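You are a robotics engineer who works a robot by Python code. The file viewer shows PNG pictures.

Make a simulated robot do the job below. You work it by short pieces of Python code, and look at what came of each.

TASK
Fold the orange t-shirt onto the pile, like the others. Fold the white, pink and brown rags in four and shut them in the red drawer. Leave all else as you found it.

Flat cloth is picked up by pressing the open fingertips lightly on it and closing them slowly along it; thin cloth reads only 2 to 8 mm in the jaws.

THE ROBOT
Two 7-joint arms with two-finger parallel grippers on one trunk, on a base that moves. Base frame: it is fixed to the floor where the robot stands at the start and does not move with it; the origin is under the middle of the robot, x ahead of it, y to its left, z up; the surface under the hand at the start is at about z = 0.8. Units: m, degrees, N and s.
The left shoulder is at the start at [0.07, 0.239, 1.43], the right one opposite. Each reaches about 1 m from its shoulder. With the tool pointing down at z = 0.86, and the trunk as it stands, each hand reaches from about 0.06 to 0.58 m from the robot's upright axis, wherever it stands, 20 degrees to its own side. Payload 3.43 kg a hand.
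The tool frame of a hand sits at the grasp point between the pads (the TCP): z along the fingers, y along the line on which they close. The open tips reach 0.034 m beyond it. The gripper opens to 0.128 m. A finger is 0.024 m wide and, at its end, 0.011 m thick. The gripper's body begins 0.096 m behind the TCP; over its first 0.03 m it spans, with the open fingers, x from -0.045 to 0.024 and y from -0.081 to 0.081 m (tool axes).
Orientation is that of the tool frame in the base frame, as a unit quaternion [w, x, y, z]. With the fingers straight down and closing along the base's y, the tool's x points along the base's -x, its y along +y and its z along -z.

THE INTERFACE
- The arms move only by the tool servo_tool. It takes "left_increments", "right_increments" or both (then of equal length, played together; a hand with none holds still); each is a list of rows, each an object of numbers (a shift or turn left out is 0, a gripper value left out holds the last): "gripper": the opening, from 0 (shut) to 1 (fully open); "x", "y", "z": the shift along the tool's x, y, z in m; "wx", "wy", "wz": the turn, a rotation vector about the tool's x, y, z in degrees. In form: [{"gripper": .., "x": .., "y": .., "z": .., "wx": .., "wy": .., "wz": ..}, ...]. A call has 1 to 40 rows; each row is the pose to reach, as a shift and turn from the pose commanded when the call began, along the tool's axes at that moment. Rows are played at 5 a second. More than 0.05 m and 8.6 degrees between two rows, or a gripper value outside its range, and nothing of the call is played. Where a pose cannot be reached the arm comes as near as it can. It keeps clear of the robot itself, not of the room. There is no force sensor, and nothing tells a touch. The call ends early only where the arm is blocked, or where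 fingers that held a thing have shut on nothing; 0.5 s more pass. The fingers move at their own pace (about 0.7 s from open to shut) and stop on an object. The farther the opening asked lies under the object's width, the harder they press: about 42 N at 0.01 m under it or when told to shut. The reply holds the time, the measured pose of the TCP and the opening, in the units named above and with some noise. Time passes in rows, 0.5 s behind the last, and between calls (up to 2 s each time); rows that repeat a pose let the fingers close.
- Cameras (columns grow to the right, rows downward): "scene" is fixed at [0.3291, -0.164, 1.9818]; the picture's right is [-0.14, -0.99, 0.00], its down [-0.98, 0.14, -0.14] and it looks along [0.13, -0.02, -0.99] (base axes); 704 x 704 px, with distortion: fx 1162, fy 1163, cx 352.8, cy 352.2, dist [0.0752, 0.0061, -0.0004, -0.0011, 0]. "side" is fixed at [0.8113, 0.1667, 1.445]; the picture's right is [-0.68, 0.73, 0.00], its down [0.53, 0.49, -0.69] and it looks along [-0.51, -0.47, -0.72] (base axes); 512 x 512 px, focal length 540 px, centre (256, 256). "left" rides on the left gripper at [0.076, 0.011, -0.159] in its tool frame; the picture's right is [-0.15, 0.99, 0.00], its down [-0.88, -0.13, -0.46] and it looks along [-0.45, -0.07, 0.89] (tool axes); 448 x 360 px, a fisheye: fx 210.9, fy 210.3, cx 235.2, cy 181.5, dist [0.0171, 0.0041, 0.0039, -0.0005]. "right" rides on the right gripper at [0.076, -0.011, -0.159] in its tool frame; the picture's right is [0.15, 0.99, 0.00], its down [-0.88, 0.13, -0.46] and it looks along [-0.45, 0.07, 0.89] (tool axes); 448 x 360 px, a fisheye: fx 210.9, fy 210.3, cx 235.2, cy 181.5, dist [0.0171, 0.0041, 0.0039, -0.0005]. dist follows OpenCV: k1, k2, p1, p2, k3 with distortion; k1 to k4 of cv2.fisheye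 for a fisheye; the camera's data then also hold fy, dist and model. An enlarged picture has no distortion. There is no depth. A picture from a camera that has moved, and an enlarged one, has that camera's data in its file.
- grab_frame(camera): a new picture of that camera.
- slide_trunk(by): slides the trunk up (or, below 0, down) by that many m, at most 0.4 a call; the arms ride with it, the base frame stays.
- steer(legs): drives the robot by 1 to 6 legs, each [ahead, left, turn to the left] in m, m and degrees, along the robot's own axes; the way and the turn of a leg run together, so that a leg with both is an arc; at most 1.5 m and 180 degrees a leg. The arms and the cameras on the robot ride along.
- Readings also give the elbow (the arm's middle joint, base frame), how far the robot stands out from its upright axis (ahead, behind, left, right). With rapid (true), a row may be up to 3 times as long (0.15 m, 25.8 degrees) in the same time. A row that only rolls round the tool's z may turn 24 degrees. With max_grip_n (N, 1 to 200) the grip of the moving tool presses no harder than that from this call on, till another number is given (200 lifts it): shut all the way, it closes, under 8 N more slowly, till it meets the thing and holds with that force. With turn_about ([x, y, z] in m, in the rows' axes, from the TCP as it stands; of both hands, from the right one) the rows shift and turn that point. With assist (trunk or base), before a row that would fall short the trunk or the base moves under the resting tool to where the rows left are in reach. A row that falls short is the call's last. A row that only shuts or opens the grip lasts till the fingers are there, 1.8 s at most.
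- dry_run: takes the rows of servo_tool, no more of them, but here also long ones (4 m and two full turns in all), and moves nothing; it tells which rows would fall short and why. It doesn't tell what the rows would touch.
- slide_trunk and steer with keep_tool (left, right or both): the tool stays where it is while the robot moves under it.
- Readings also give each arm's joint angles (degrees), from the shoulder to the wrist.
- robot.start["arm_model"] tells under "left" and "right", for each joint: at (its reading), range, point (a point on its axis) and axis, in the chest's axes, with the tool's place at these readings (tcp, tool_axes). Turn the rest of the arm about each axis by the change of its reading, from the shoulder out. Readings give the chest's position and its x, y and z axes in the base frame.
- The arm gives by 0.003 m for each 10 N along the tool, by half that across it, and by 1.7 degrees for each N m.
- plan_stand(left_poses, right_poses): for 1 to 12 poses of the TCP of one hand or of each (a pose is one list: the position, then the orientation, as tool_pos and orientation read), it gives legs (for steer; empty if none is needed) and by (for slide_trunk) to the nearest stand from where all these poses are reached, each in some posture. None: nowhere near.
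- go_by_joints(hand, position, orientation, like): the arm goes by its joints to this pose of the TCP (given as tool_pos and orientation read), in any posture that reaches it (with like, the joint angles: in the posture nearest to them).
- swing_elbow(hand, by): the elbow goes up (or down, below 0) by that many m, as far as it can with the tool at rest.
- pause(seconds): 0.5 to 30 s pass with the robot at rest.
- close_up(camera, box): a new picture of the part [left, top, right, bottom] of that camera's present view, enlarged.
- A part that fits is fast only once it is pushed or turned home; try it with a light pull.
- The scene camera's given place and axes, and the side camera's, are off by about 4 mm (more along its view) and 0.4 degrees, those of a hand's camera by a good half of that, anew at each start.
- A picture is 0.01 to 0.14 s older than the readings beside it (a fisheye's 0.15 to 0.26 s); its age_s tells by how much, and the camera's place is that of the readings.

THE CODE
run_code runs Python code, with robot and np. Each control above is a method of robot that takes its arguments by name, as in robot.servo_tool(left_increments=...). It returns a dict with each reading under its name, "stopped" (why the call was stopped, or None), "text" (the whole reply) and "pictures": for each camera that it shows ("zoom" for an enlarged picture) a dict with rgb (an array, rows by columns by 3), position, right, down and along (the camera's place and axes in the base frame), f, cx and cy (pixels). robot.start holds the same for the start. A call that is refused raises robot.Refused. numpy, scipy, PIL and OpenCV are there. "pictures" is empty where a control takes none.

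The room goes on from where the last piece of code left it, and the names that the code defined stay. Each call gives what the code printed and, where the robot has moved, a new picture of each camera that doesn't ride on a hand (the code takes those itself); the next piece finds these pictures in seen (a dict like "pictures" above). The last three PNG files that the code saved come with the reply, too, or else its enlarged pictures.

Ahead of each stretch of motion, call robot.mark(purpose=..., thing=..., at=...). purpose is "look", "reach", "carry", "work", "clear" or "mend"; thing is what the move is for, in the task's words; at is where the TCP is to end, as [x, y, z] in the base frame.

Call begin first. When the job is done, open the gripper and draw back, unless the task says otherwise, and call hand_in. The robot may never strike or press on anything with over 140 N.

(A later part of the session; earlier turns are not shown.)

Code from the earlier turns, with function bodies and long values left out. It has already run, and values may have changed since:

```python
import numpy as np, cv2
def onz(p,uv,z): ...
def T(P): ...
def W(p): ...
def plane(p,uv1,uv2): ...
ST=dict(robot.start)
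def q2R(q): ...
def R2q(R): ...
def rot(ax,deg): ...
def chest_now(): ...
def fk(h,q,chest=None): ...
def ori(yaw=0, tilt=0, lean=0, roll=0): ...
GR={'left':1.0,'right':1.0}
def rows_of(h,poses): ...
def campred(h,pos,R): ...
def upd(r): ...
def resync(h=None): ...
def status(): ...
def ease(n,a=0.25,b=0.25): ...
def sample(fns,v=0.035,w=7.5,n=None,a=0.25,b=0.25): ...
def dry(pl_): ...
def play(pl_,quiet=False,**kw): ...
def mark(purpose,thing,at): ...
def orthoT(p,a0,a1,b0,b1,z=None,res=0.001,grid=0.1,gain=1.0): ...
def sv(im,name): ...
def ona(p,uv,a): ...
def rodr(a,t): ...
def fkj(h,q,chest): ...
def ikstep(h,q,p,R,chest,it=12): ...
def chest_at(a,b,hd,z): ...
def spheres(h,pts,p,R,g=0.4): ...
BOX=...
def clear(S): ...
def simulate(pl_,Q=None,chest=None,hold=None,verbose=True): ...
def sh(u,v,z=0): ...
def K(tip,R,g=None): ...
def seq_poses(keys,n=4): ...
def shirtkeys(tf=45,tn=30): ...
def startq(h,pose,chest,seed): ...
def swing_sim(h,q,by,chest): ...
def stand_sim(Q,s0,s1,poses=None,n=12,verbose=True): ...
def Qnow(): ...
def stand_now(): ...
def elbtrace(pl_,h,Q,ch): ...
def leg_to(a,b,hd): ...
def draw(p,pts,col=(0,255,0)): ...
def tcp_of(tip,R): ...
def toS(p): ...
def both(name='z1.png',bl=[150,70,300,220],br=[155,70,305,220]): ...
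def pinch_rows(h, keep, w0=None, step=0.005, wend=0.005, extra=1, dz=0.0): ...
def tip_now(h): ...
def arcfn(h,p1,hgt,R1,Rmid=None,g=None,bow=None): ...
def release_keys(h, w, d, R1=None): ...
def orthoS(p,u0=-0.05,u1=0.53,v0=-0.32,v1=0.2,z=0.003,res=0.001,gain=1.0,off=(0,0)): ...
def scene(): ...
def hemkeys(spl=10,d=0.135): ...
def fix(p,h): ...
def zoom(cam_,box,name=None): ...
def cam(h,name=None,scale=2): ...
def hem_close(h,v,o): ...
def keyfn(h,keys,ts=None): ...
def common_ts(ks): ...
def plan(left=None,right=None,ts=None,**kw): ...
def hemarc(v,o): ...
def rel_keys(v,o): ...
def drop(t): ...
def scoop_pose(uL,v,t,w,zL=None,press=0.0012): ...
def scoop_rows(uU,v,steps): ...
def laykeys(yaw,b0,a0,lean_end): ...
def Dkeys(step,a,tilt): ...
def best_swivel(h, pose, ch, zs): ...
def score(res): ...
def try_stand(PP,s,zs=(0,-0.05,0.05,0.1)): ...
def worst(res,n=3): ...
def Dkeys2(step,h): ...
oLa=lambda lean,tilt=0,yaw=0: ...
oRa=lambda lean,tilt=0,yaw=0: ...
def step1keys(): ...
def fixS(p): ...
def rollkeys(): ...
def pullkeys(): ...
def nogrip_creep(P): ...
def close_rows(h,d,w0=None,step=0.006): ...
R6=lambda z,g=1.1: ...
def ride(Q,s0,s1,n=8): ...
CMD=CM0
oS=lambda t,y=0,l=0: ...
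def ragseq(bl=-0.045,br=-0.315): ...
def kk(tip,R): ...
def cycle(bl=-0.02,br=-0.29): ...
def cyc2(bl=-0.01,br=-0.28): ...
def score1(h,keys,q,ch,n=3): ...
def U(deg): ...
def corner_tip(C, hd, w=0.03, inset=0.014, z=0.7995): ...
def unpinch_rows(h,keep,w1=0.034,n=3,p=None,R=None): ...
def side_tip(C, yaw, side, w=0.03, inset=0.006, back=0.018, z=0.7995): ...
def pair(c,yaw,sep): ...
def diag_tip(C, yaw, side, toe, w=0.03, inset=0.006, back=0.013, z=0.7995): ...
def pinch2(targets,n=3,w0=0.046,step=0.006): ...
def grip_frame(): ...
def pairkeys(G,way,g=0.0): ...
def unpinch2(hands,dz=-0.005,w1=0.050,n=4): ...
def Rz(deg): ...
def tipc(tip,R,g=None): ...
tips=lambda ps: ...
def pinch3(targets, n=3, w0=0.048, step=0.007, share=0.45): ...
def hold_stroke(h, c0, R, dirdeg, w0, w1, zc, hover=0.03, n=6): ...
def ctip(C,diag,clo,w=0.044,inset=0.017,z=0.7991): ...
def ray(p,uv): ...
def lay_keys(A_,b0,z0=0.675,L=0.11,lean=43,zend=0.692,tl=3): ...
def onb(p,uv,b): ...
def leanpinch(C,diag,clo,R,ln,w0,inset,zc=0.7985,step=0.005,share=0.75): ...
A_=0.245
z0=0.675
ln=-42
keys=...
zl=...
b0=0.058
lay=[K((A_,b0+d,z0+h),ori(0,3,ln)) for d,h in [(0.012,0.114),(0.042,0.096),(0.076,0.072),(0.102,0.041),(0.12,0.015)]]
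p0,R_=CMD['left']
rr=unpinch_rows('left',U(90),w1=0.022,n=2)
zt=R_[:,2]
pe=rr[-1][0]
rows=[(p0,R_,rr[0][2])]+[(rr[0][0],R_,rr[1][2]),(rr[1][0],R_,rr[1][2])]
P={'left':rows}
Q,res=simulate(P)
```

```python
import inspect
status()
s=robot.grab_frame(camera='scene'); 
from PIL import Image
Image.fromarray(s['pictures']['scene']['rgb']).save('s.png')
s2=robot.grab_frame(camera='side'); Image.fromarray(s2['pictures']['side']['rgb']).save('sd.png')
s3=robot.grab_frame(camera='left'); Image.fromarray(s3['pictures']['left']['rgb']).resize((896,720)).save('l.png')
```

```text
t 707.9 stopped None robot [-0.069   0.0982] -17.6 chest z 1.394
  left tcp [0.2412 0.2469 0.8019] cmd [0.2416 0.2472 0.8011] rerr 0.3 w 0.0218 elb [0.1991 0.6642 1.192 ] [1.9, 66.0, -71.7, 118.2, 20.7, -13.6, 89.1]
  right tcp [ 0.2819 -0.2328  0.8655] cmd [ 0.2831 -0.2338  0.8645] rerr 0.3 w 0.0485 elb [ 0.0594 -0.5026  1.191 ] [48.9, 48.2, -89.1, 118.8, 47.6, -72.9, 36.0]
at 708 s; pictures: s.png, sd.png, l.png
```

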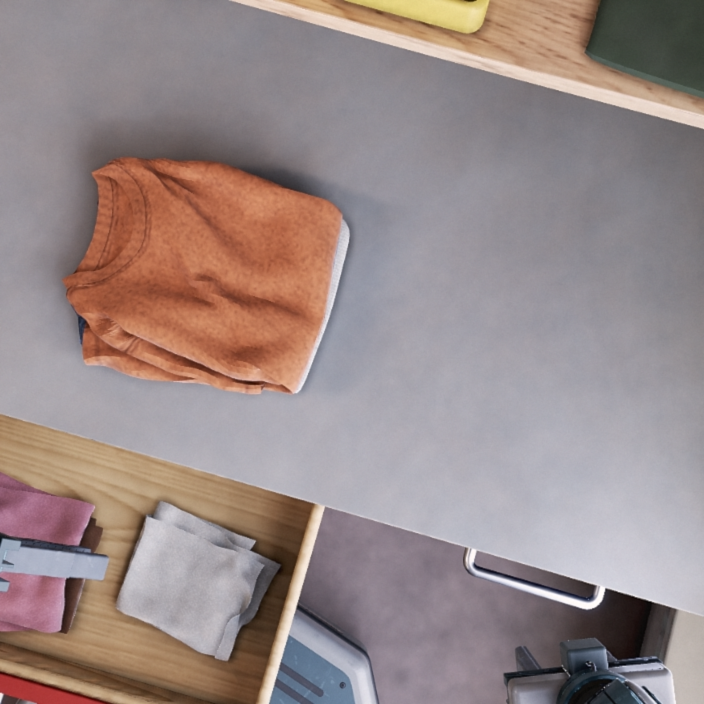

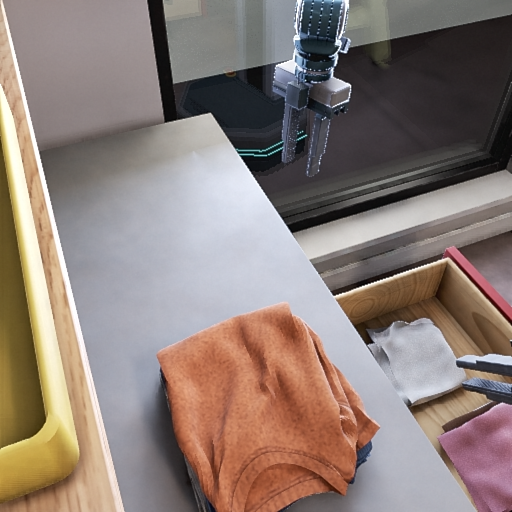

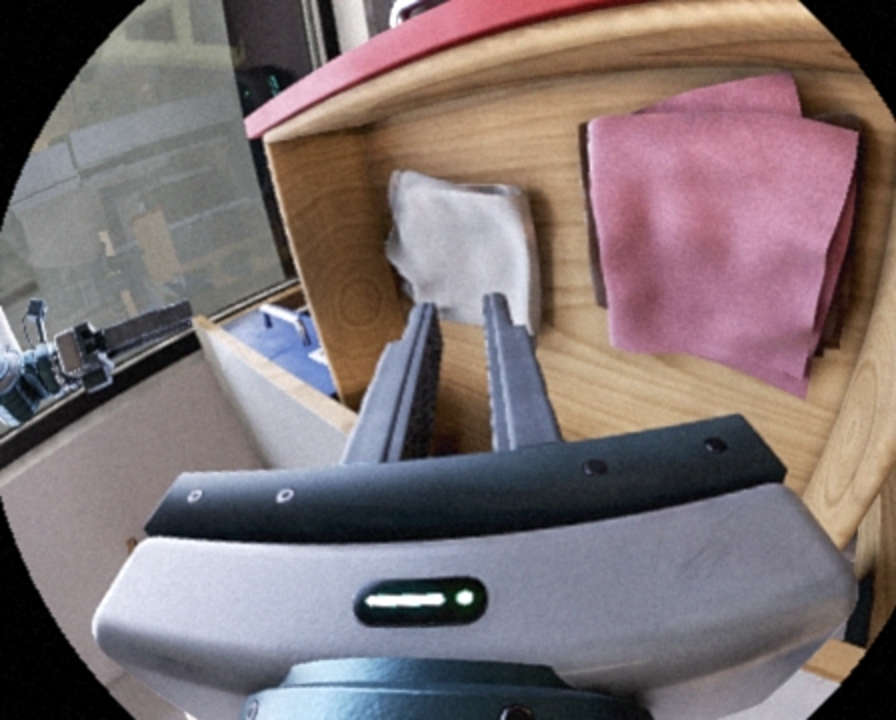

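```python
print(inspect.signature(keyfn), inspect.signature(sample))
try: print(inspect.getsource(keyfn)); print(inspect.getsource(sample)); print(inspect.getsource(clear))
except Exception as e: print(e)
print(tip_now('left'))
g=0.028/0.128
for roll in (90,-90):
  for lean in (-5,-15):
    o=lambda t,lean=lean,roll=roll: ori(0,t,lean,roll)
    print('roll',roll,'lean',lean,'cam dir',T(W([0,0,0])+o(3)@np.array([0.076,0.011,-0.159])))
    P=plan(left=[K([0.15,0.22,0.825],ori(0,3,-22,roll/2),g),K([0.07,0.217,0.81],o(3),g),K([0.065,0.217,0.77],o(3),g),K([0.064,0.217,0.703],o(3),g),K([0.15,0.217,0.703],o(4),g),K([0.26,0.217,0.703],o(10),g),K([0.349,0.217,0.703],o(15),g)])
    simulate(P)
```

```text
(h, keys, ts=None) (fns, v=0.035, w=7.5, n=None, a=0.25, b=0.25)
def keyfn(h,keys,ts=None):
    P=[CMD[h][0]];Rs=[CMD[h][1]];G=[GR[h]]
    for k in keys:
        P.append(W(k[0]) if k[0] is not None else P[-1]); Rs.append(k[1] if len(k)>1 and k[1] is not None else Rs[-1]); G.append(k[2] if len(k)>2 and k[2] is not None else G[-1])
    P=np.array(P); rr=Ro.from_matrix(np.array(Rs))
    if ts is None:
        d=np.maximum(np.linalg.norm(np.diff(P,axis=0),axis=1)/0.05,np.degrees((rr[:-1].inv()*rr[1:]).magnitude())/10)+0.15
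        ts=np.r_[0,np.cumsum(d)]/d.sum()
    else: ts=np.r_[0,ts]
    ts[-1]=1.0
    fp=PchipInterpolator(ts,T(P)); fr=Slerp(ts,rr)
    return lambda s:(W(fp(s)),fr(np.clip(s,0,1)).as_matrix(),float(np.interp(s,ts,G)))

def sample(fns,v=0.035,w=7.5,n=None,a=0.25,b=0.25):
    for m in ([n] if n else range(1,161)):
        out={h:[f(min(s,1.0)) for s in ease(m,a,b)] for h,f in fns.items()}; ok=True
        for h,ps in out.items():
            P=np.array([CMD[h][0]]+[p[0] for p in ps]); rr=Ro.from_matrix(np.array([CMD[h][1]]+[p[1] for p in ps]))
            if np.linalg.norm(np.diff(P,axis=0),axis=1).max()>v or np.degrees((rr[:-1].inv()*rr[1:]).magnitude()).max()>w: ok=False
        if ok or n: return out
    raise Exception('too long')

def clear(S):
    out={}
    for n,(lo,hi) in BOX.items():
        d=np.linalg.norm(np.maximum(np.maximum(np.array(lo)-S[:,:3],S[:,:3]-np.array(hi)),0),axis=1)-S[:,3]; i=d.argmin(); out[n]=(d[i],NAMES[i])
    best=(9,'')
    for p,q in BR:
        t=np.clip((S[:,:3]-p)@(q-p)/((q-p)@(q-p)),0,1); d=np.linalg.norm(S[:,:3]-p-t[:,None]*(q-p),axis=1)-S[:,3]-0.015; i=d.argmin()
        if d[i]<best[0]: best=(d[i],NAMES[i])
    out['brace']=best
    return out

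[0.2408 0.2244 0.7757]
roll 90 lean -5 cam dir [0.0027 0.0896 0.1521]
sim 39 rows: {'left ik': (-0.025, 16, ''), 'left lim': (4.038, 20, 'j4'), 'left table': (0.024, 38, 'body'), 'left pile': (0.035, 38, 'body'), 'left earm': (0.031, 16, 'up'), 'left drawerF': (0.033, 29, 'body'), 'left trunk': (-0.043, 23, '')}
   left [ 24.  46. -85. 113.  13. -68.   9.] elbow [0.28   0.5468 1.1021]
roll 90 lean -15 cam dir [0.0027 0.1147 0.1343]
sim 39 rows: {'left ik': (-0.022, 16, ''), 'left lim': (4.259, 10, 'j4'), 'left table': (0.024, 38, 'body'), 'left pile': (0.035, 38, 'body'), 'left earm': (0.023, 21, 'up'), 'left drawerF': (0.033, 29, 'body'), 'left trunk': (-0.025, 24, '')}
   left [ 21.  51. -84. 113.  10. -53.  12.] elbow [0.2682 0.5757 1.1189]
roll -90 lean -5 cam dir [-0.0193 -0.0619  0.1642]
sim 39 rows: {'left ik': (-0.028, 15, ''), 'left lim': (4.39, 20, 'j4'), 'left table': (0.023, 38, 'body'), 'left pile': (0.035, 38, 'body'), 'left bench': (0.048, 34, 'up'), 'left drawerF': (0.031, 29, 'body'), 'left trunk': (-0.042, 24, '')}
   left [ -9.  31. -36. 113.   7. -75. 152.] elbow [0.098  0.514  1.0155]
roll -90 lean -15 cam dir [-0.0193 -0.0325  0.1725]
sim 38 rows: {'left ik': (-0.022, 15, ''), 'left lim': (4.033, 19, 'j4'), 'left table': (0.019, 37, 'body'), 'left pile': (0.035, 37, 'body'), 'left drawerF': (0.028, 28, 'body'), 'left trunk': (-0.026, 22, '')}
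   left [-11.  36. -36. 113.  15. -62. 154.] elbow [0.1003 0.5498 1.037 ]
at 708 s; pictures: none, as the robot has not moved
```

```python
for roll in (90,):
  for lean,b in ((-25,0.235),(-32,0.235),(-40,0.235),(-25,0.255)):
    o=lambda t,lean=lean,roll=roll: ori(0,t,lean,roll)
    print('roll',roll,'lean',lean,b)
    P=plan(left=[K([0.15,b,0.825],ori(0,3,(lean-42)/2,roll/2),g),K([0.07,b,0.81],o(3),g),K([0.065,b,0.77],o(3),g),K([0.064,b,0.703],o(3),g),K([0.15,b,0.703],o(4),g),K([0.26,b,0.703],o(10),g),K([0.349,b,0.703],o(15),g)])
    simulate(P)
print(BOX)
```

```text
roll 90 lean -25 0.235
sim 36 rows: {'left lim': (3.936, 16, 'j4'), 'left table': (0.019, 35, 'body'), 'left pile': (0.035, 35, 'body'), 'left earm': (0.029, 22, 'up'), 'left drawerF': (0.027, 27, 'body'), 'left trunk': (0.015, 21, '')}
   left [ 23.  57. -89. 110.   1. -35.  23.] elbow [0.2678 0.6067 1.152 ]
roll 90 lean -32 0.235
sim 38 rows: {'left lim': (7.026, 17, 'j4'), 'left table': (0.013, 37, 'body'), 'left pile': (0.035, 37, 'body'), 'left earm': (0.037, 23, 'up'), 'left drawerF': (0.022, 28, 'body'), 'left drawerL': (0.044, 37, 'cam'), 'left trunk': (0.031, 22, '')}
   left [ 19.  59. -87. 107.  -7. -25.  31.] elbow [0.255  0.6186 1.1566]
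roll 90 lean -40 0.235
sim 38 rows: {'left lim': (11.044, 15, 'j4'), 'left table': (0.004, 37, 'body'), 'left pile': (0.035, 37, 'body'), 'left earm': (0.039, 25, 'fore'), 'left drawerF': (0.011, 25, 'cam'), 'left drawerL': (0.017, 37, 'cam'), 'left trunk': (0.049, 23, '')}
   left [ 12.  59. -79. 102. -23. -12.  44.] elbow [0.2305 0.629  1.1524]
roll 90 lean -25 0.255
sim 36 rows: {'left lim': (4.422, 17, 'j4'), 'left table': (0.019, 35, 'body'), 'left pile': (0.035, 35, 'body'), 'left earm': (0.037, 22, 'up'), 'left drawerF': (0.027, 27, 'body'), 'left trunk': (0.034, 21, '')}
   left [ 21.  59. -88. 110.   1. -33.  23.] elbow [0.2606 0.6188 1.1613]
{'table': ([0.36, -0.53, 0], [1.05, 0.52, 0.803]), 'pile': ([0.435, 0.06, 0.8], [0.652, 0.32, 0.885]), 'shelf': ([0.695, -0.6, 1.148], [1.1, 0.6, 1.33]), 'wall': ([0.43, -1, 0], [2, -0.525, 2.5]), 'back': ([1.02, -1, 0], [1.2, 1, 2.5]), 'bench': ([-0.35, 0.555, 0], [0.6, 1.5, 0.915]), 'earm': ([0.15, 0.66, 0.9], [0.6, 1.1, 1.03]), 'glass': ([-2, -1, 0], [0.43, -0.6, 2.5]), 'drawer': ([0.1, 0.0, 0.66], [0.37, 0.43, 0.68]), 'drawerF': ([0.058, 0.0, 0.66], [0.126, 0.44, 0.78]), 'drawerR': ([0.1, 0.012, 0.66], [0.37, 0.028, 0.77]), 'drawerL': ([0.1, 0.415, 0.66], [0.37, 0.43, 0.77])}
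at 708 s; pictures: none, as the robot has not moved
```

```python
RK=[K([0.17,-0.03,0.835],ori(8,4,2,-45),g),K([0.08,0.165,0.815],oRa(5,3),g),K([0.065,0.217,0.77],oRa(5,3),g)]
for tipL,oL_ in (([0.36,0.40,0.93],ori(-10,15,-15)),([0.42,0.42,0.95],ori(-15,20,-5)),([0.50,0.42,0.95],ori(-15,28,0)),([0.68,0.29,0.945],ori(-28,38))):
    print('----',tipL)
    fl=keyfn('left',[K([0.27,0.28,0.87],ori(-3,6,-33),None),K(tipL,oL_,0.4)])
    P=plan(left=lambda s:fl(min(1,s*1.15)),right=keyfn('right',RK))
    Q,_=simulate(P)
    sav={h:[CMD[h][0].copy(),CMD[h][1].copy()] for h in CMD}
    for h in P: CMD[h]=[P[h][-1][0],P[h][-1][1]]
    P2=plan(right=[K([0.064,0.217,0.703],oRa(5,3),g),K([0.15,0.217,0.703],oRa(5,4),g),K([0.26,0.217,0.703],oRa(5,10),g),K([0.349,0.217,0.703],oRa(5,15),g)])
    simulate(P2,Q=Q)
    for h in sav: CMD[h]=sav[h]
```

```text
---- [0.36, 0.4, 0.93]
sim 20 rows: {'left lim': (6.049, 11, 'j4'), 'right lim': (12.28, 8, 'j4'), 'right glass': (0.041, 0, 'up'), 'right trunk': (-0.074, 14, '')}
   left [ 13.  95. -64. 135.  40. -34.  74.] elbow [0.2092 0.7185 1.4036]
   right [  33.   -8. -120.  108.   28.  -92.   22.] elbow [ 0.1587 -0.1236  1.0353]
sim 16 rows: {'right lim': (10.494, 15, 'j2'), 'right table': (0.024, 15, 'body'), 'right pile': (0.035, 15, 'body'), 'right drawerF': (0.033, 8, 'body'), 'right trunk': (-0.056, 3, '')}
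   right [  45.  -13. -113.   74.   32.  -66.    2.] elbow [ 0.2282 -0.1125  1.0925]
---- [0.42, 0.42, 0.95]
sim 20 rows: {'left lim': (4.493, 11, 'j4'), 'right lim': (12.28, 8, 'j4'), 'right glass': (0.041, 0, 'up'), 'right trunk': (-0.074, 14, '')}
   left [ 18.  93. -60. 135.  41. -45.  66.] elbow [0.214  0.7169 1.3936]
   right [  33.   -8. -120.  108.   28.  -92.   22.] elbow [ 0.1587 -0.1236  1.0353]
sim 16 rows: {'right lim': (10.494, 15, 'j2'), 'right table': (0.024, 15, 'body'), 'right pile': (0.035, 15, 'body'), 'right drawerF': (0.033, 8, 'body'), 'right trunk': (-0.056, 3, '')}
   right [  45.  -13. -113.   74.   32.  -66.    2.] elbow [ 0.2282 -0.1125  1.0925]
---- [0.5, 0.42, 0.95]
sim 20 rows: {'left lim': (4.662, 9, 'j4'), 'right lim': (12.28, 8, 'j4'), 'right glass': (0.041, 0, 'up'), 'right trunk': (-0.074, 14, '')}
   left [ 21.  87. -57. 129.  35. -49.  65.] elbow [0.2293 0.709  1.3529]
   right [  33.   -8. -120.  108.   28.  -92.   22.] elbow [ 0.1587 -0.1236  1.0353]
sim 16 rows: {'right lim': (10.494, 15, 'j2'), 'right table': (0.024, 15, 'body'), 'right pile': (0.035, 15, 'body'), 'right drawerF': (0.033, 8, 'body'), 'right trunk': (-0.056, 3, '')}
   right [  45.  -13. -113.   74.   32.  -66.    2.] elbow [ 0.2282 -0.1125  1.0925]
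---- [0.68, 0.29, 0.945]
sim 31 rows: {'left lim': (6.447, 11, 'j4'), 'right lim': (12.242, 14, 'j4'), 'right glass': (0.041, 0, 'up'), 'right trunk': (-0.074, 22, '')}
   left [ 41.  64. -62. 104.  43. -47.  38.] elbow [0.3273 0.6203 1.242 ]
   right [  33.   -8. -120.  108.   28.  -92.   22.] elbow [ 0.1587 -0.1236  1.0353]
sim 16 rows: {'right lim': (10.494, 15, 'j2'), 'right table': (0.024, 15, 'body'), 'right pile': (0.035, 15, 'body'), 'right drawerF': (0.033, 8, 'body'), 'right trunk': (-0.056, 3, '')}
   right [  45.  -13. -113.   74.   32.  -66.    2.] elbow [ 0.2282 -0.1125  1.0925]
at 708 s; pictures: none, as the robot has not moved
```

```python
fl=keyfn('left',[K([0.30,0.31,0.845],ori(-3,6,-30),None),K([0.44,0.42,0.89],ori(-10,15,-8),0.4)])
RK=[K([0.19,-0.02,0.83],ori(8,4,2,-45),g),K([0.085,0.17,0.812],oRa(5,3),g),K([0.065,0.217,0.765],oRa(5,3),g)]
P=plan(left=lambda s:fl(min(1,s*1.1)),right=keyfn('right',RK))
Q,res=simulate(P); print(res['arms'])
dry(P)
for p in P['right']: print((T(p[0])+(np.zeros(3)-tcp_of(np.zeros(3),p[1]))).round(3),round(p[2],2))
```

```text
sim 20 rows: {'right lim': (14.385, 19, 'j2'), 'right glass': (0.042, 0, 'up'), 'right trunk': (-0.065, 14, '')}
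   left [ 28.  86. -70. 123.  49. -44.  61.] elbow [0.2341 0.7056 1.3415]
   right [  34.   -9. -121.  108.   28.  -91.   22.] elbow [ 0.1606 -0.123   1.0365]
(0.238, 15, 'up/wrist')
20 rows: every row is in reach
[ 0.278 -0.23   0.83 ] 0.39
[ 0.273 -0.217  0.83 ] 0.38
[ 0.265 -0.195  0.83 ] 0.36
[ 0.255 -0.169  0.83 ] 0.34
[ 0.243 -0.139  0.83 ] 0.32
[ 0.231 -0.11   0.83 ] 0.29
[ 0.218 -0.08   0.83 ] 0.27
[ 0.205 -0.051  0.83 ] 0.24
[ 0.191 -0.022  0.83 ] 0.22
[0.176 0.007 0.83 ] 0.22
[0.16  0.036 0.828] 0.22
[0.143 0.066 0.827] 0.22
[0.126 0.094 0.824] 0.22
[0.11  0.122 0.821] 0.22
[0.095 0.148 0.816] 0.22
[0.084 0.172 0.811] 0.22
[0.075 0.191 0.798] 0.22
[0.069 0.206 0.781] 0.22
[0.066 0.214 0.769] 0.22
[0.065 0.217 0.765] 0.22
at 708 s; pictures: scene, side
```

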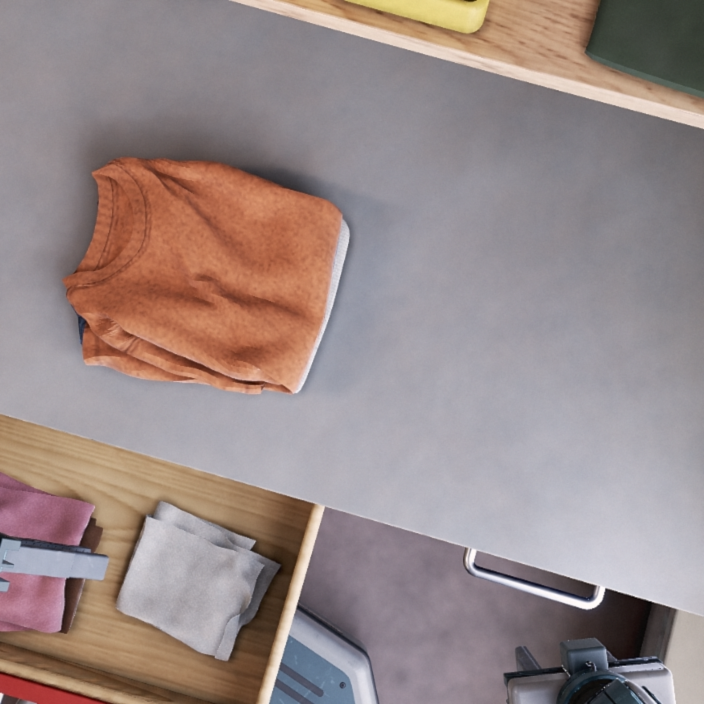

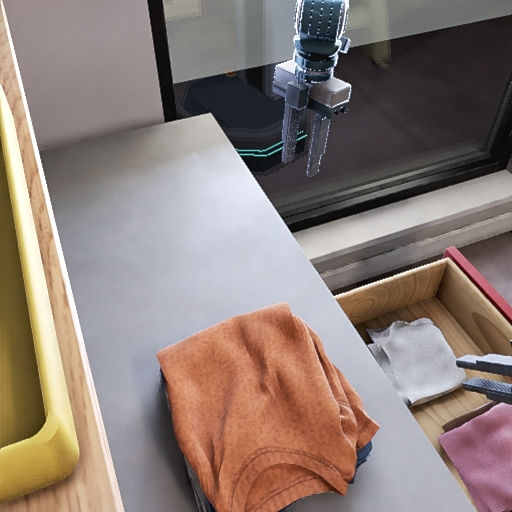

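```python
mark('reach','handle of the red drawer',tcp_of([0.064,0.217,0.703],oRa(5,3)))
r=play(P)
cr=cam('right','r.png')
```

```text
t 713.0 stopped None robot [-0.0689  0.0982] -17.6 chest z 1.394
  left tcp [0.4428 0.4247 0.9258] cmd [0.4427 0.4246 0.9253] rerr 0.2 w 0.0518 elb [0.2339 0.7017 1.341 ] [25.5, 85.3, -67.5, 123.7, 49.0, -44.4, 61.2]
  right tcp [0.062  0.2197 0.7994] cmd [0.0632 0.2198 0.7993] rerr 0.3 w 0.0281 elb [ 0.1617 -0.1216  1.036 ] [33.6, -9.2, -121.1, 107.0, 28.2, -90.8, 22.7]
at 713 s; pictures: scene, side, r.png
```

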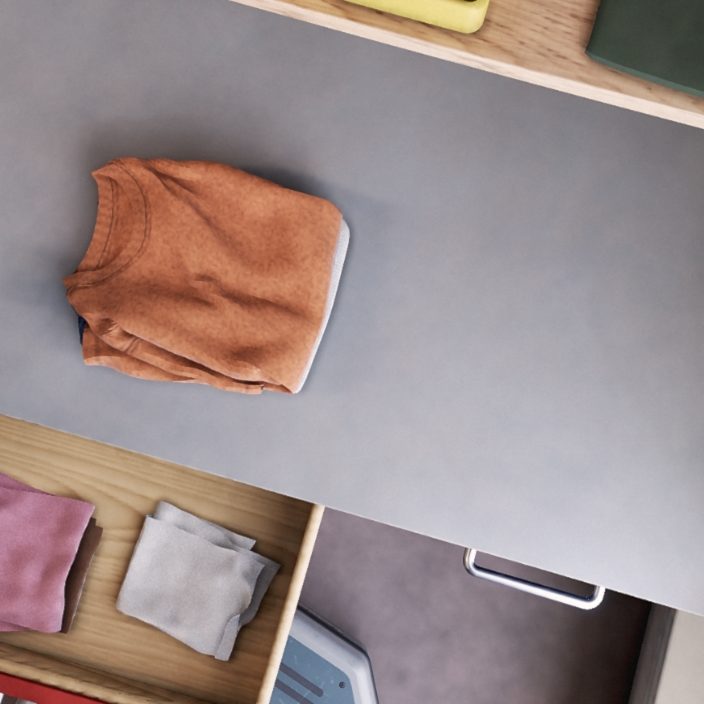

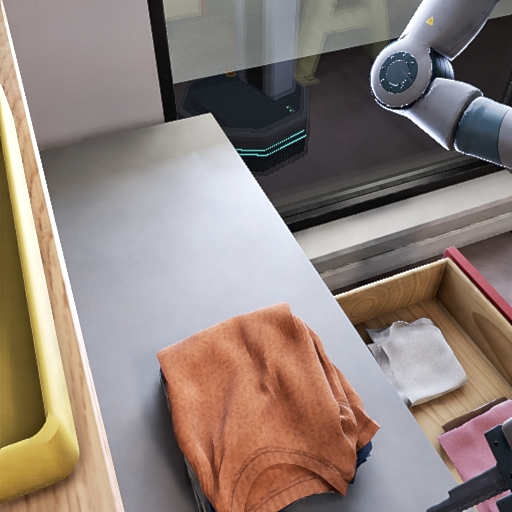

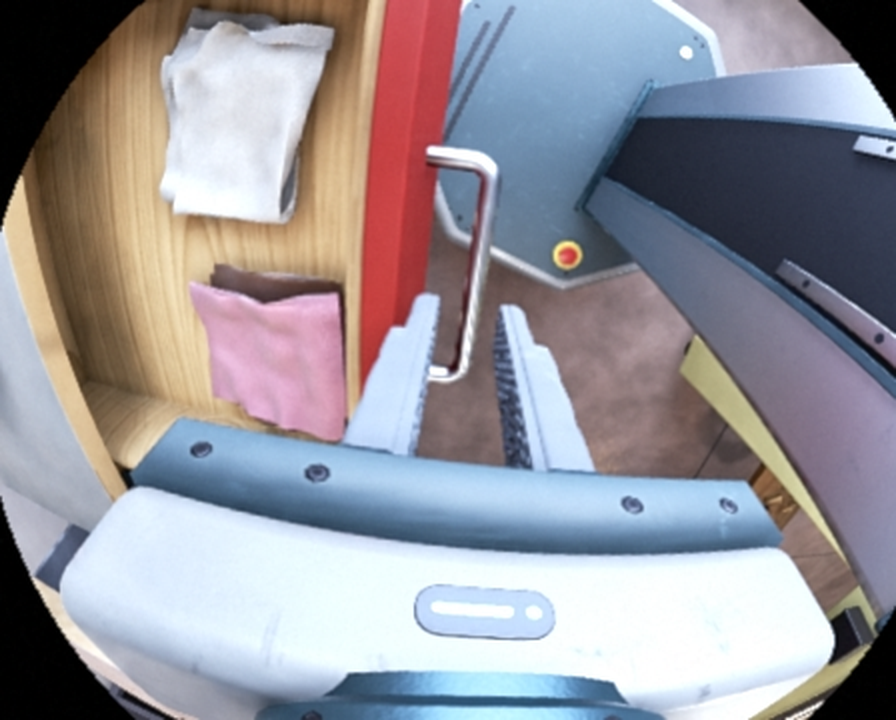

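```python
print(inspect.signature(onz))
for uv in ((488,190),(481,255),(467,340),(431,157)):
    try: print(uv, onz(cr,(uv[0]/2,uv[1]/2),0.72))
    except Exception as e: print(e)
```

```text
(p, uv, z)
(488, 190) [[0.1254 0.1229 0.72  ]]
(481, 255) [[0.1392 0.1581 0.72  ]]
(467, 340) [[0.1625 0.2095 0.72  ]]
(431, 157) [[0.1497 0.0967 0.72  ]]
at 713 s; pictures: none, as the robot has not moved
```

```python
print(cr['rgb'].shape,cr['f'],cr['cx'],cr['cy'])
for uv in ((488,190),(481,255),(467,340),(431,157)):
    p=onz(cr,(uv[0]/2,uv[1]/2),0.72); print(uv,p,T(p))
```

```text
(360, 448, 3) 210.9 235.2 181.5
(488, 190) [[0.1254 0.1229 0.72  ]] [[0.0643 0.1633 0.72  ]]
(481, 255) [[0.1392 0.1581 0.72  ]] [[0.0625 0.2012 0.72  ]]
(467, 340) [[0.1625 0.2095 0.72  ]] [[0.0628 0.2576 0.72  ]]
(431, 157) [[0.1497 0.0967 0.72  ]] [[0.0972 0.1494 0.72  ]]
at 713 s; pictures: none, as the robot has not moved
```

```python
P1=plan(right=[K([0.0645,0.217,0.703],oRa(5,3),g)],v=0.022)
sav=[CMD['right'][0].copy(),CMD['right'][1].copy()]
last=P1['right'][-1]
P1['right']=P1['right']+[(last[0],last[1],0.0)]
print(len(P1['right']))
mark('reach','handle of the red drawer',tcp_of([0.0645,0.217,0.703],oRa(5,3)))
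r=play(P1,max_grip_n=35)
w=ST['right_width']; print('width',w)
if r['stopped'] is None and 0.007<w<0.016:
    P2=plan(right=[K([0.15,0.217,0.703],oRa(5,4),0),K([0.26,0.217,0.703],oRa(5,10),0),K([0.349,0.217,0.703],oRa(5,15),0)],v=0.022,a=0.2,b=0.4)
    simulate(P2)
    mark('work','red drawer: push shut',tcp_of([0.349,0.217,0.703],oRa(5,15)))
    r=play(P2)
cr=cam('right','r.png')
```

```text
5
t 715.1 stopped None robot [-0.0689  0.0982] -17.6 chest z 1.394
  left tcp [0.4429 0.4248 0.9258] cmd [0.4427 0.4246 0.9253] rerr 0.2 w 0.0518 elb [0.2339 0.7017 1.341 ] [25.5, 85.3, -67.5, 123.7, 48.9, -44.4, 61.2]
  right tcp [0.0626 0.2198 0.7373] cmd [0.0627 0.2198 0.7373] rerr 0.6 w 0.0118 elb [ 0.1419 -0.1238  1.024 ] [30.7, -8.3, -123.5, 97.4, 24.8, -82.3, 19.4]
width 0.0118
sim 17 rows: {'right lim': (10.654, 16, 'j2'), 'right table': (0.024, 16, 'body'), 'right pile': (0.035, 16, 'body'), 'right drawerF': (0.032, 7, 'body'), 'right trunk': (-0.053, 0, '')}
   right [  45.  -12. -113.   75.   32.  -66.    3.] elbow [ 0.2306 -0.1121  1.0944]
t 718.8 stopped None robot [-0.069   0.0982] -17.6 chest z 1.3936
  left tcp [0.4424 0.4246 0.9261] cmd [0.4427 0.4246 0.9253] rerr 0.2 w 0.0518 elb [0.2339 0.7017 1.341 ] [25.5, 85.4, -67.5, 123.6, 49.1, -44.3, 61.1]
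  right tcp [0.3325 0.2191 0.7369] cmd [0.3402 0.2199 0.7362] rerr 1.8 w 0.0118 elb [ 0.2306 -0.1138  1.093 ] [44.8, -12.8, -113.4, 74.4, 33.7, -66.0, 1.1]
at 719 s; pictures: scene, side, r.png
```

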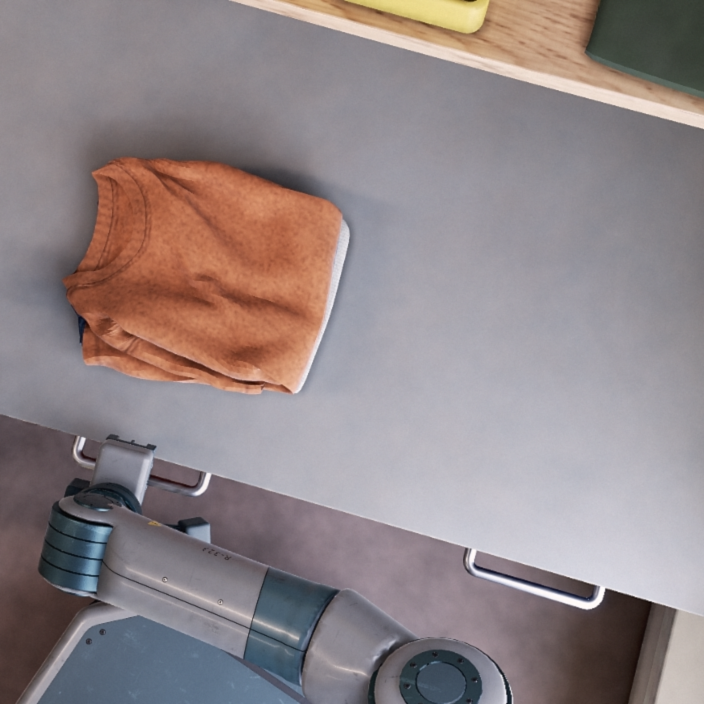

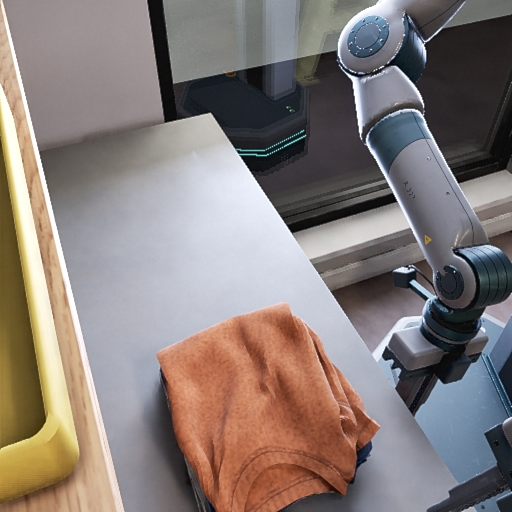

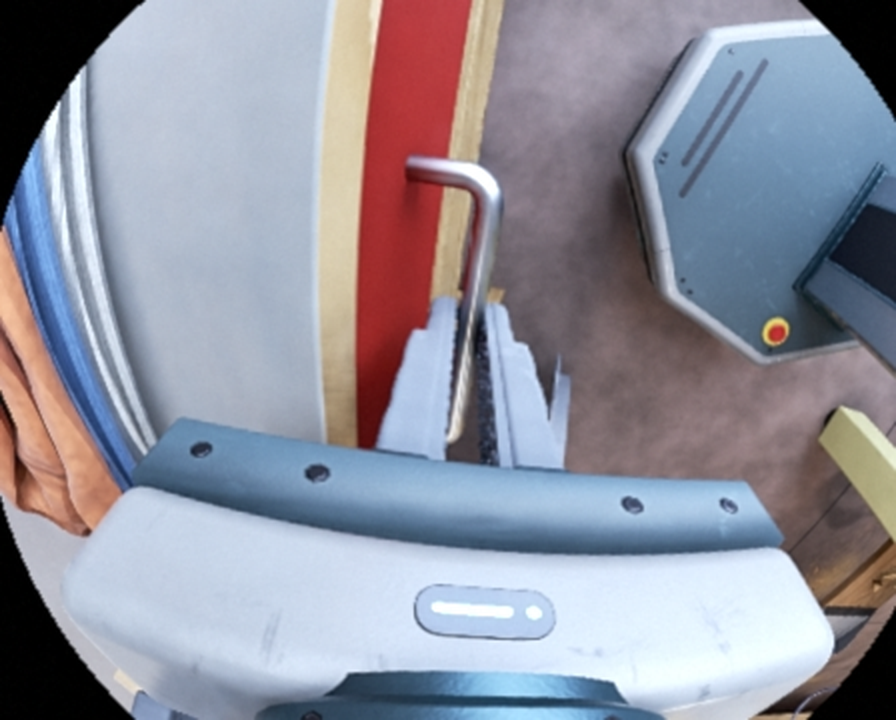

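```python
import cv2
s0=robot.start['pictures']['scene']['rgb']; s1=scene()['rgb']
box=(50,410,250,520)
def crop(im): return cv2.resize(im[box[1]:box[3],box[0]:box[2]],None,fx=5,fy=5,interpolation=cv2.INTER_CUBIC)
Image.fromarray(np.vstack([crop(s0),crop(s1)])).save('cmp.png')
Image.fromarray(s0).save('s0.png')
```

```text
at 719 s; pictures: cmp.png, s0.png
```

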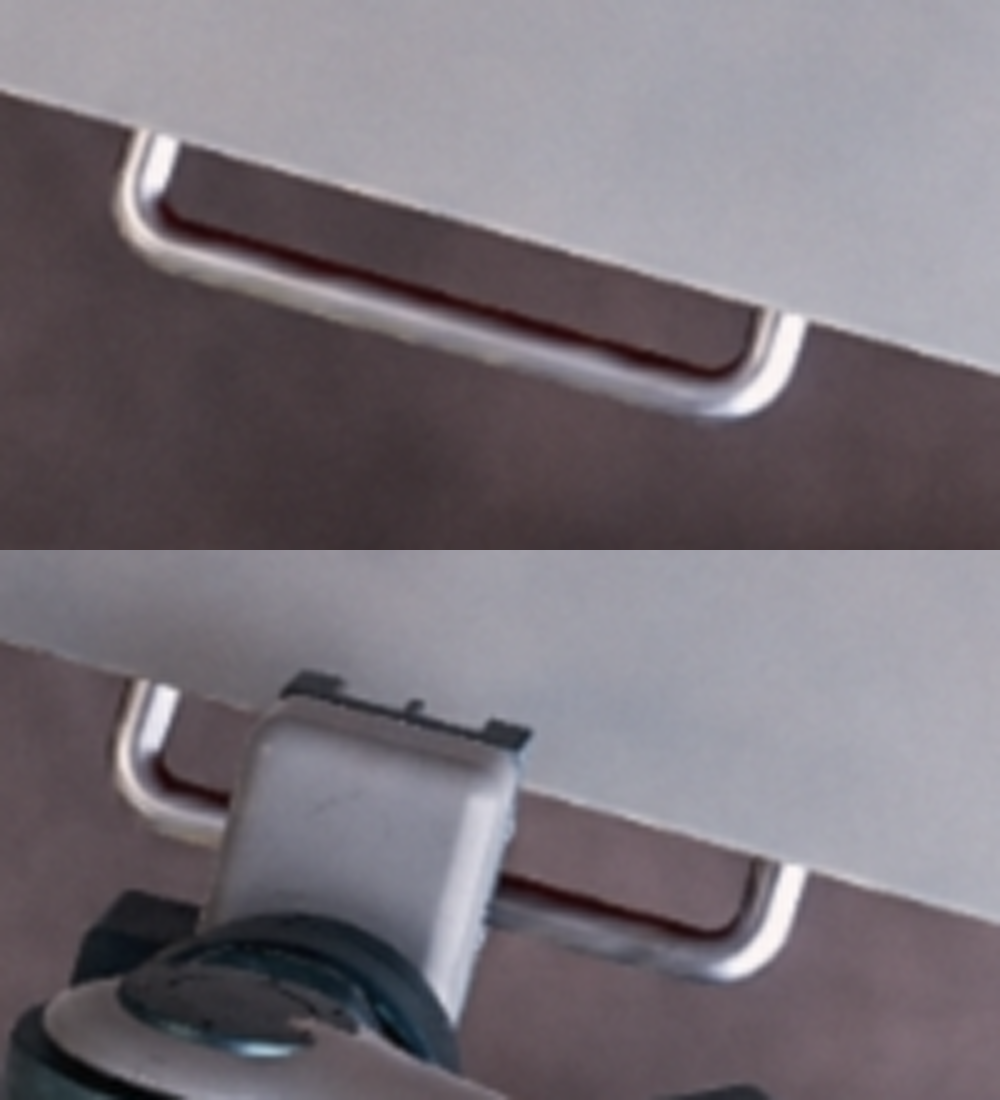

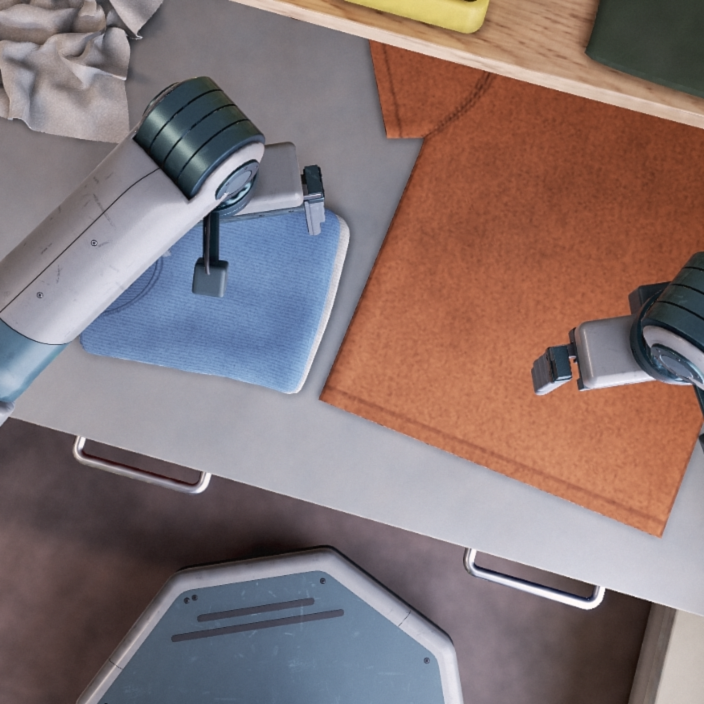

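```python
mark('work','red drawer: press home',tcp_of([0.3535,0.217,0.703],oRa(5,15)))
P=plan(right=[K([0.3535,0.217,0.703],oRa(5,15),0)],n=2)
r=play(P)
s1=scene()['rgb']
Image.fromarray(np.vstack([crop(s0),crop(s1)])).save('cmp.png')
```

```text
t 719.4 stopped None robot [-0.069   0.0982] -17.6 chest z 1.3936
  left tcp [0.442  0.4246 0.9264] cmd [0.4427 0.4246 0.9253] rerr 0.2 w 0.0518 elb [0.2339 0.7017 1.341 ] [25.5, 85.4, -67.5, 123.6, 49.1, -44.3, 61.1]
  right tcp [0.3346 0.2191 0.7369] cmd [0.3447 0.2199 0.7362] rerr 1.7 w 0.0118 elb [ 0.2311 -0.1125  1.094 ] [44.9, -13.0, -113.3, 73.9, 34.0, -65.8, 0.7]
at 719 s; pictures: scene, side, cmp.png
```

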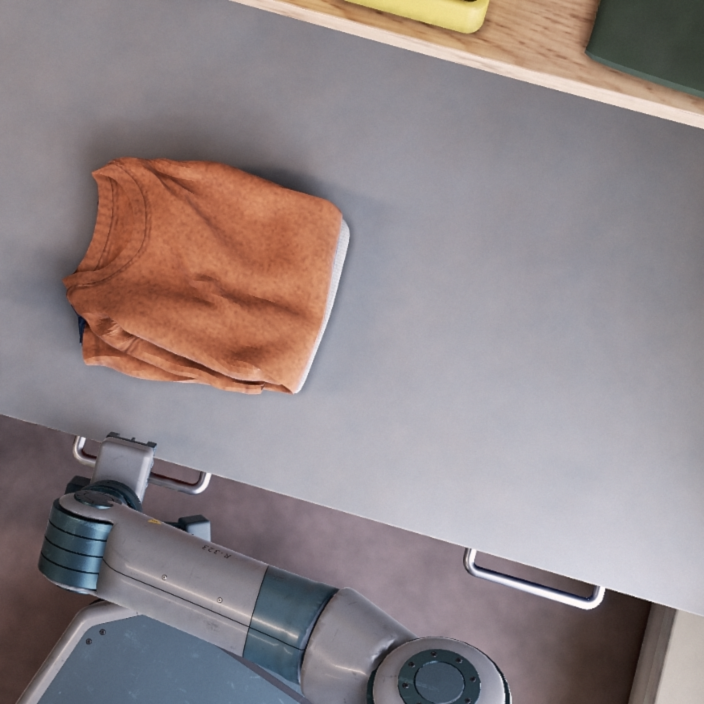

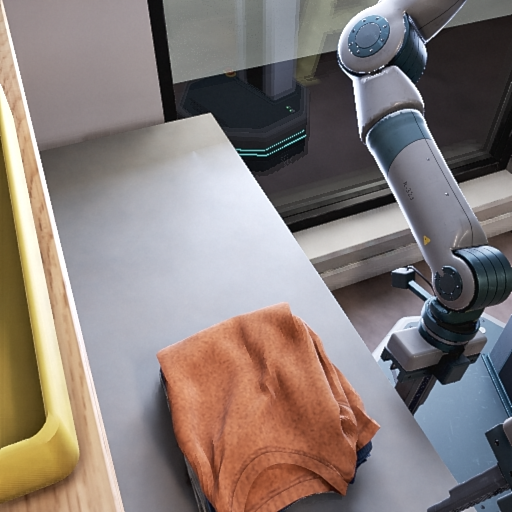

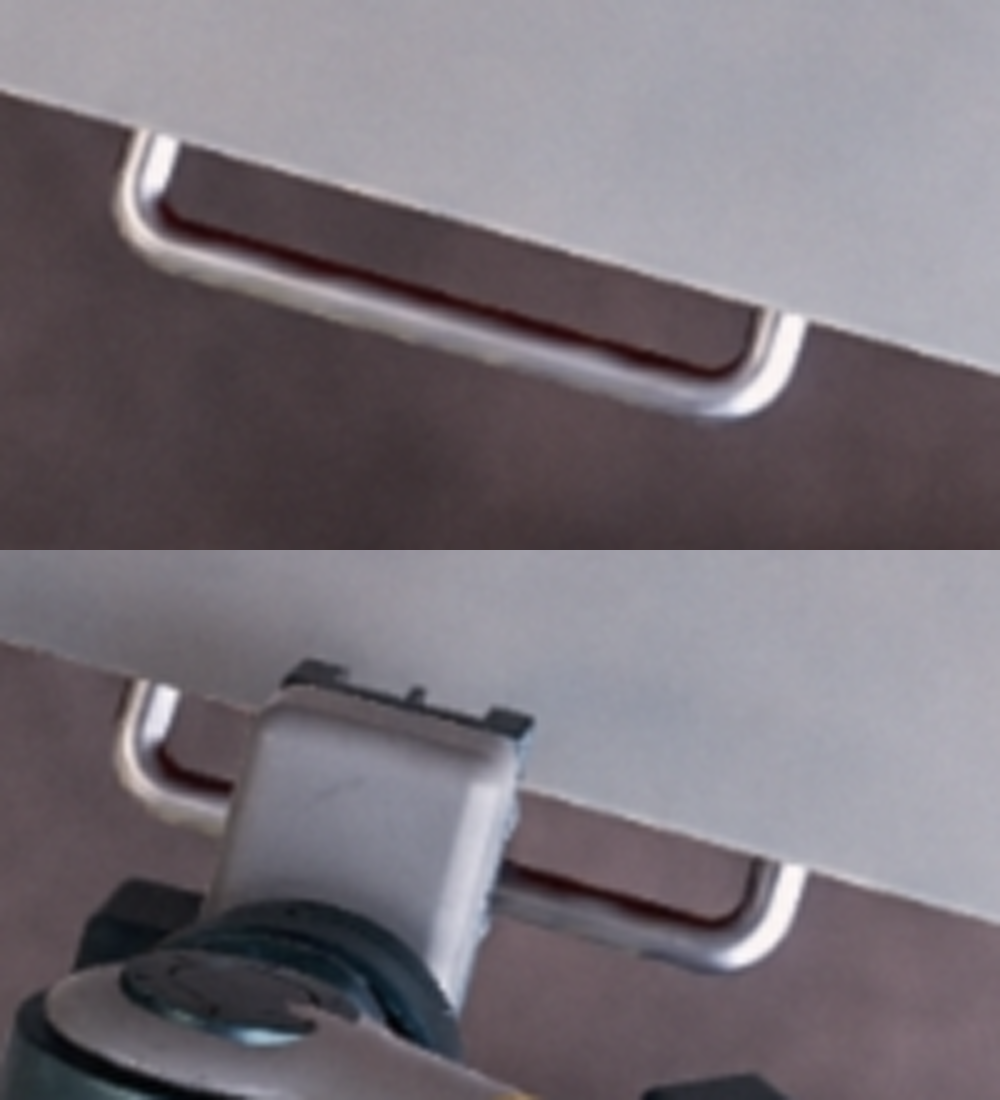

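```python
R15=oRa(5,15)
t0=np.array([0.3445,0.217,0.703]); ax=T(W([0,0,0])+R15[:,2]); print(ax)
A=plan(right=[K(t0,R15,0)],n=1)
lastA=A['right'][-1]
A['right']+=[(lastA[0],lastA[1],0.024/0.128)]
sav=[CMD['right'][0].copy(),CMD['right'][1].copy()]; gs=GR['right']
CMD['right']=[lastA[0],lastA[1]]; GR['right']=0.024/0.128
B=plan(right=[K(t0-0.04*ax,R15,0.024/0.128),K(t0-0.08*ax+np.array([-0.025,-0.01,0]),R15,0.26),K([0.24,0.10,0.85],ori(0,12,5,-75),0.8)],v=0.03)
CMD['right']=sav; GR['right']=gs
P={'right':A['right']+B['right']}
simulate(P)
for p in P['right']: print((T(p[0])+(np.zeros(3)-tcp_of(np.zeros(3),p[1]))).round(3),round(p[2]*0.128,3))
```

```text
[ 0.2588  0.0842 -0.9623]
sim 13 rows: {'right lim': (10.709, 0, 'j2'), 'right table': (0.026, 0, 'body'), 'right pile': (0.039, 0, 'body'), 'right trunk': (0.046, 12, '')}
   right [  50.    6. -107.  121.   33.  -92.   26.] elbow [ 0.2271 -0.252   1.1114]
[0.344 0.217 0.703] 0.0
[0.344 0.217 0.703] 0.024
[0.344 0.217 0.71 ] 0.024
[0.34  0.216 0.727] 0.024
[0.331 0.213 0.747] 0.025
[0.314 0.207 0.765] 0.029
[0.298 0.2   0.781] 0.034
[0.284 0.188 0.796] 0.048
[0.272 0.172 0.811] 0.061
[0.26  0.151 0.825] 0.075
[0.249 0.128 0.837] 0.088
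[0.242 0.108 0.847] 0.099
[0.24 0.1  0.85] 0.102
at 719 s; pictures: none, as the robot has not moved
```

```python
mark('clear','red drawer',tcp_of([0.24,0.10,0.85],ori(0,12,5,-75)))
r=play(P,max_grip_n=200)
s1=scene()['rgb']
Image.fromarray(np.vstack([crop(s0),crop(s1)])).save('cmp.png')
cr=cam('right','r.png'); cl=cam('left','l.png')
```

```text
t 722.6 stopped None robot [-0.0689  0.0982] -17.6 chest z 1.3937
  left tcp [0.4429 0.4248 0.9258] cmd [0.4427 0.4246 0.9253] rerr 0.2 w 0.0518 elb [0.2339 0.7017 1.342 ] [25.4, 85.5, -67.6, 123.7, 49.0, -44.2, 61.2]
  right tcp [0.2339 0.106  0.8846] cmd [0.2352 0.1058 0.8844] rerr 0.3 w 0.1029 elb [ 0.2296 -0.2512  1.108 ] [49.6, 5.1, -107.0, 120.5, 32.4, -92.4, 26.6]
at 723 s; pictures: scene, side, cmp.png, r.png, l.png
```

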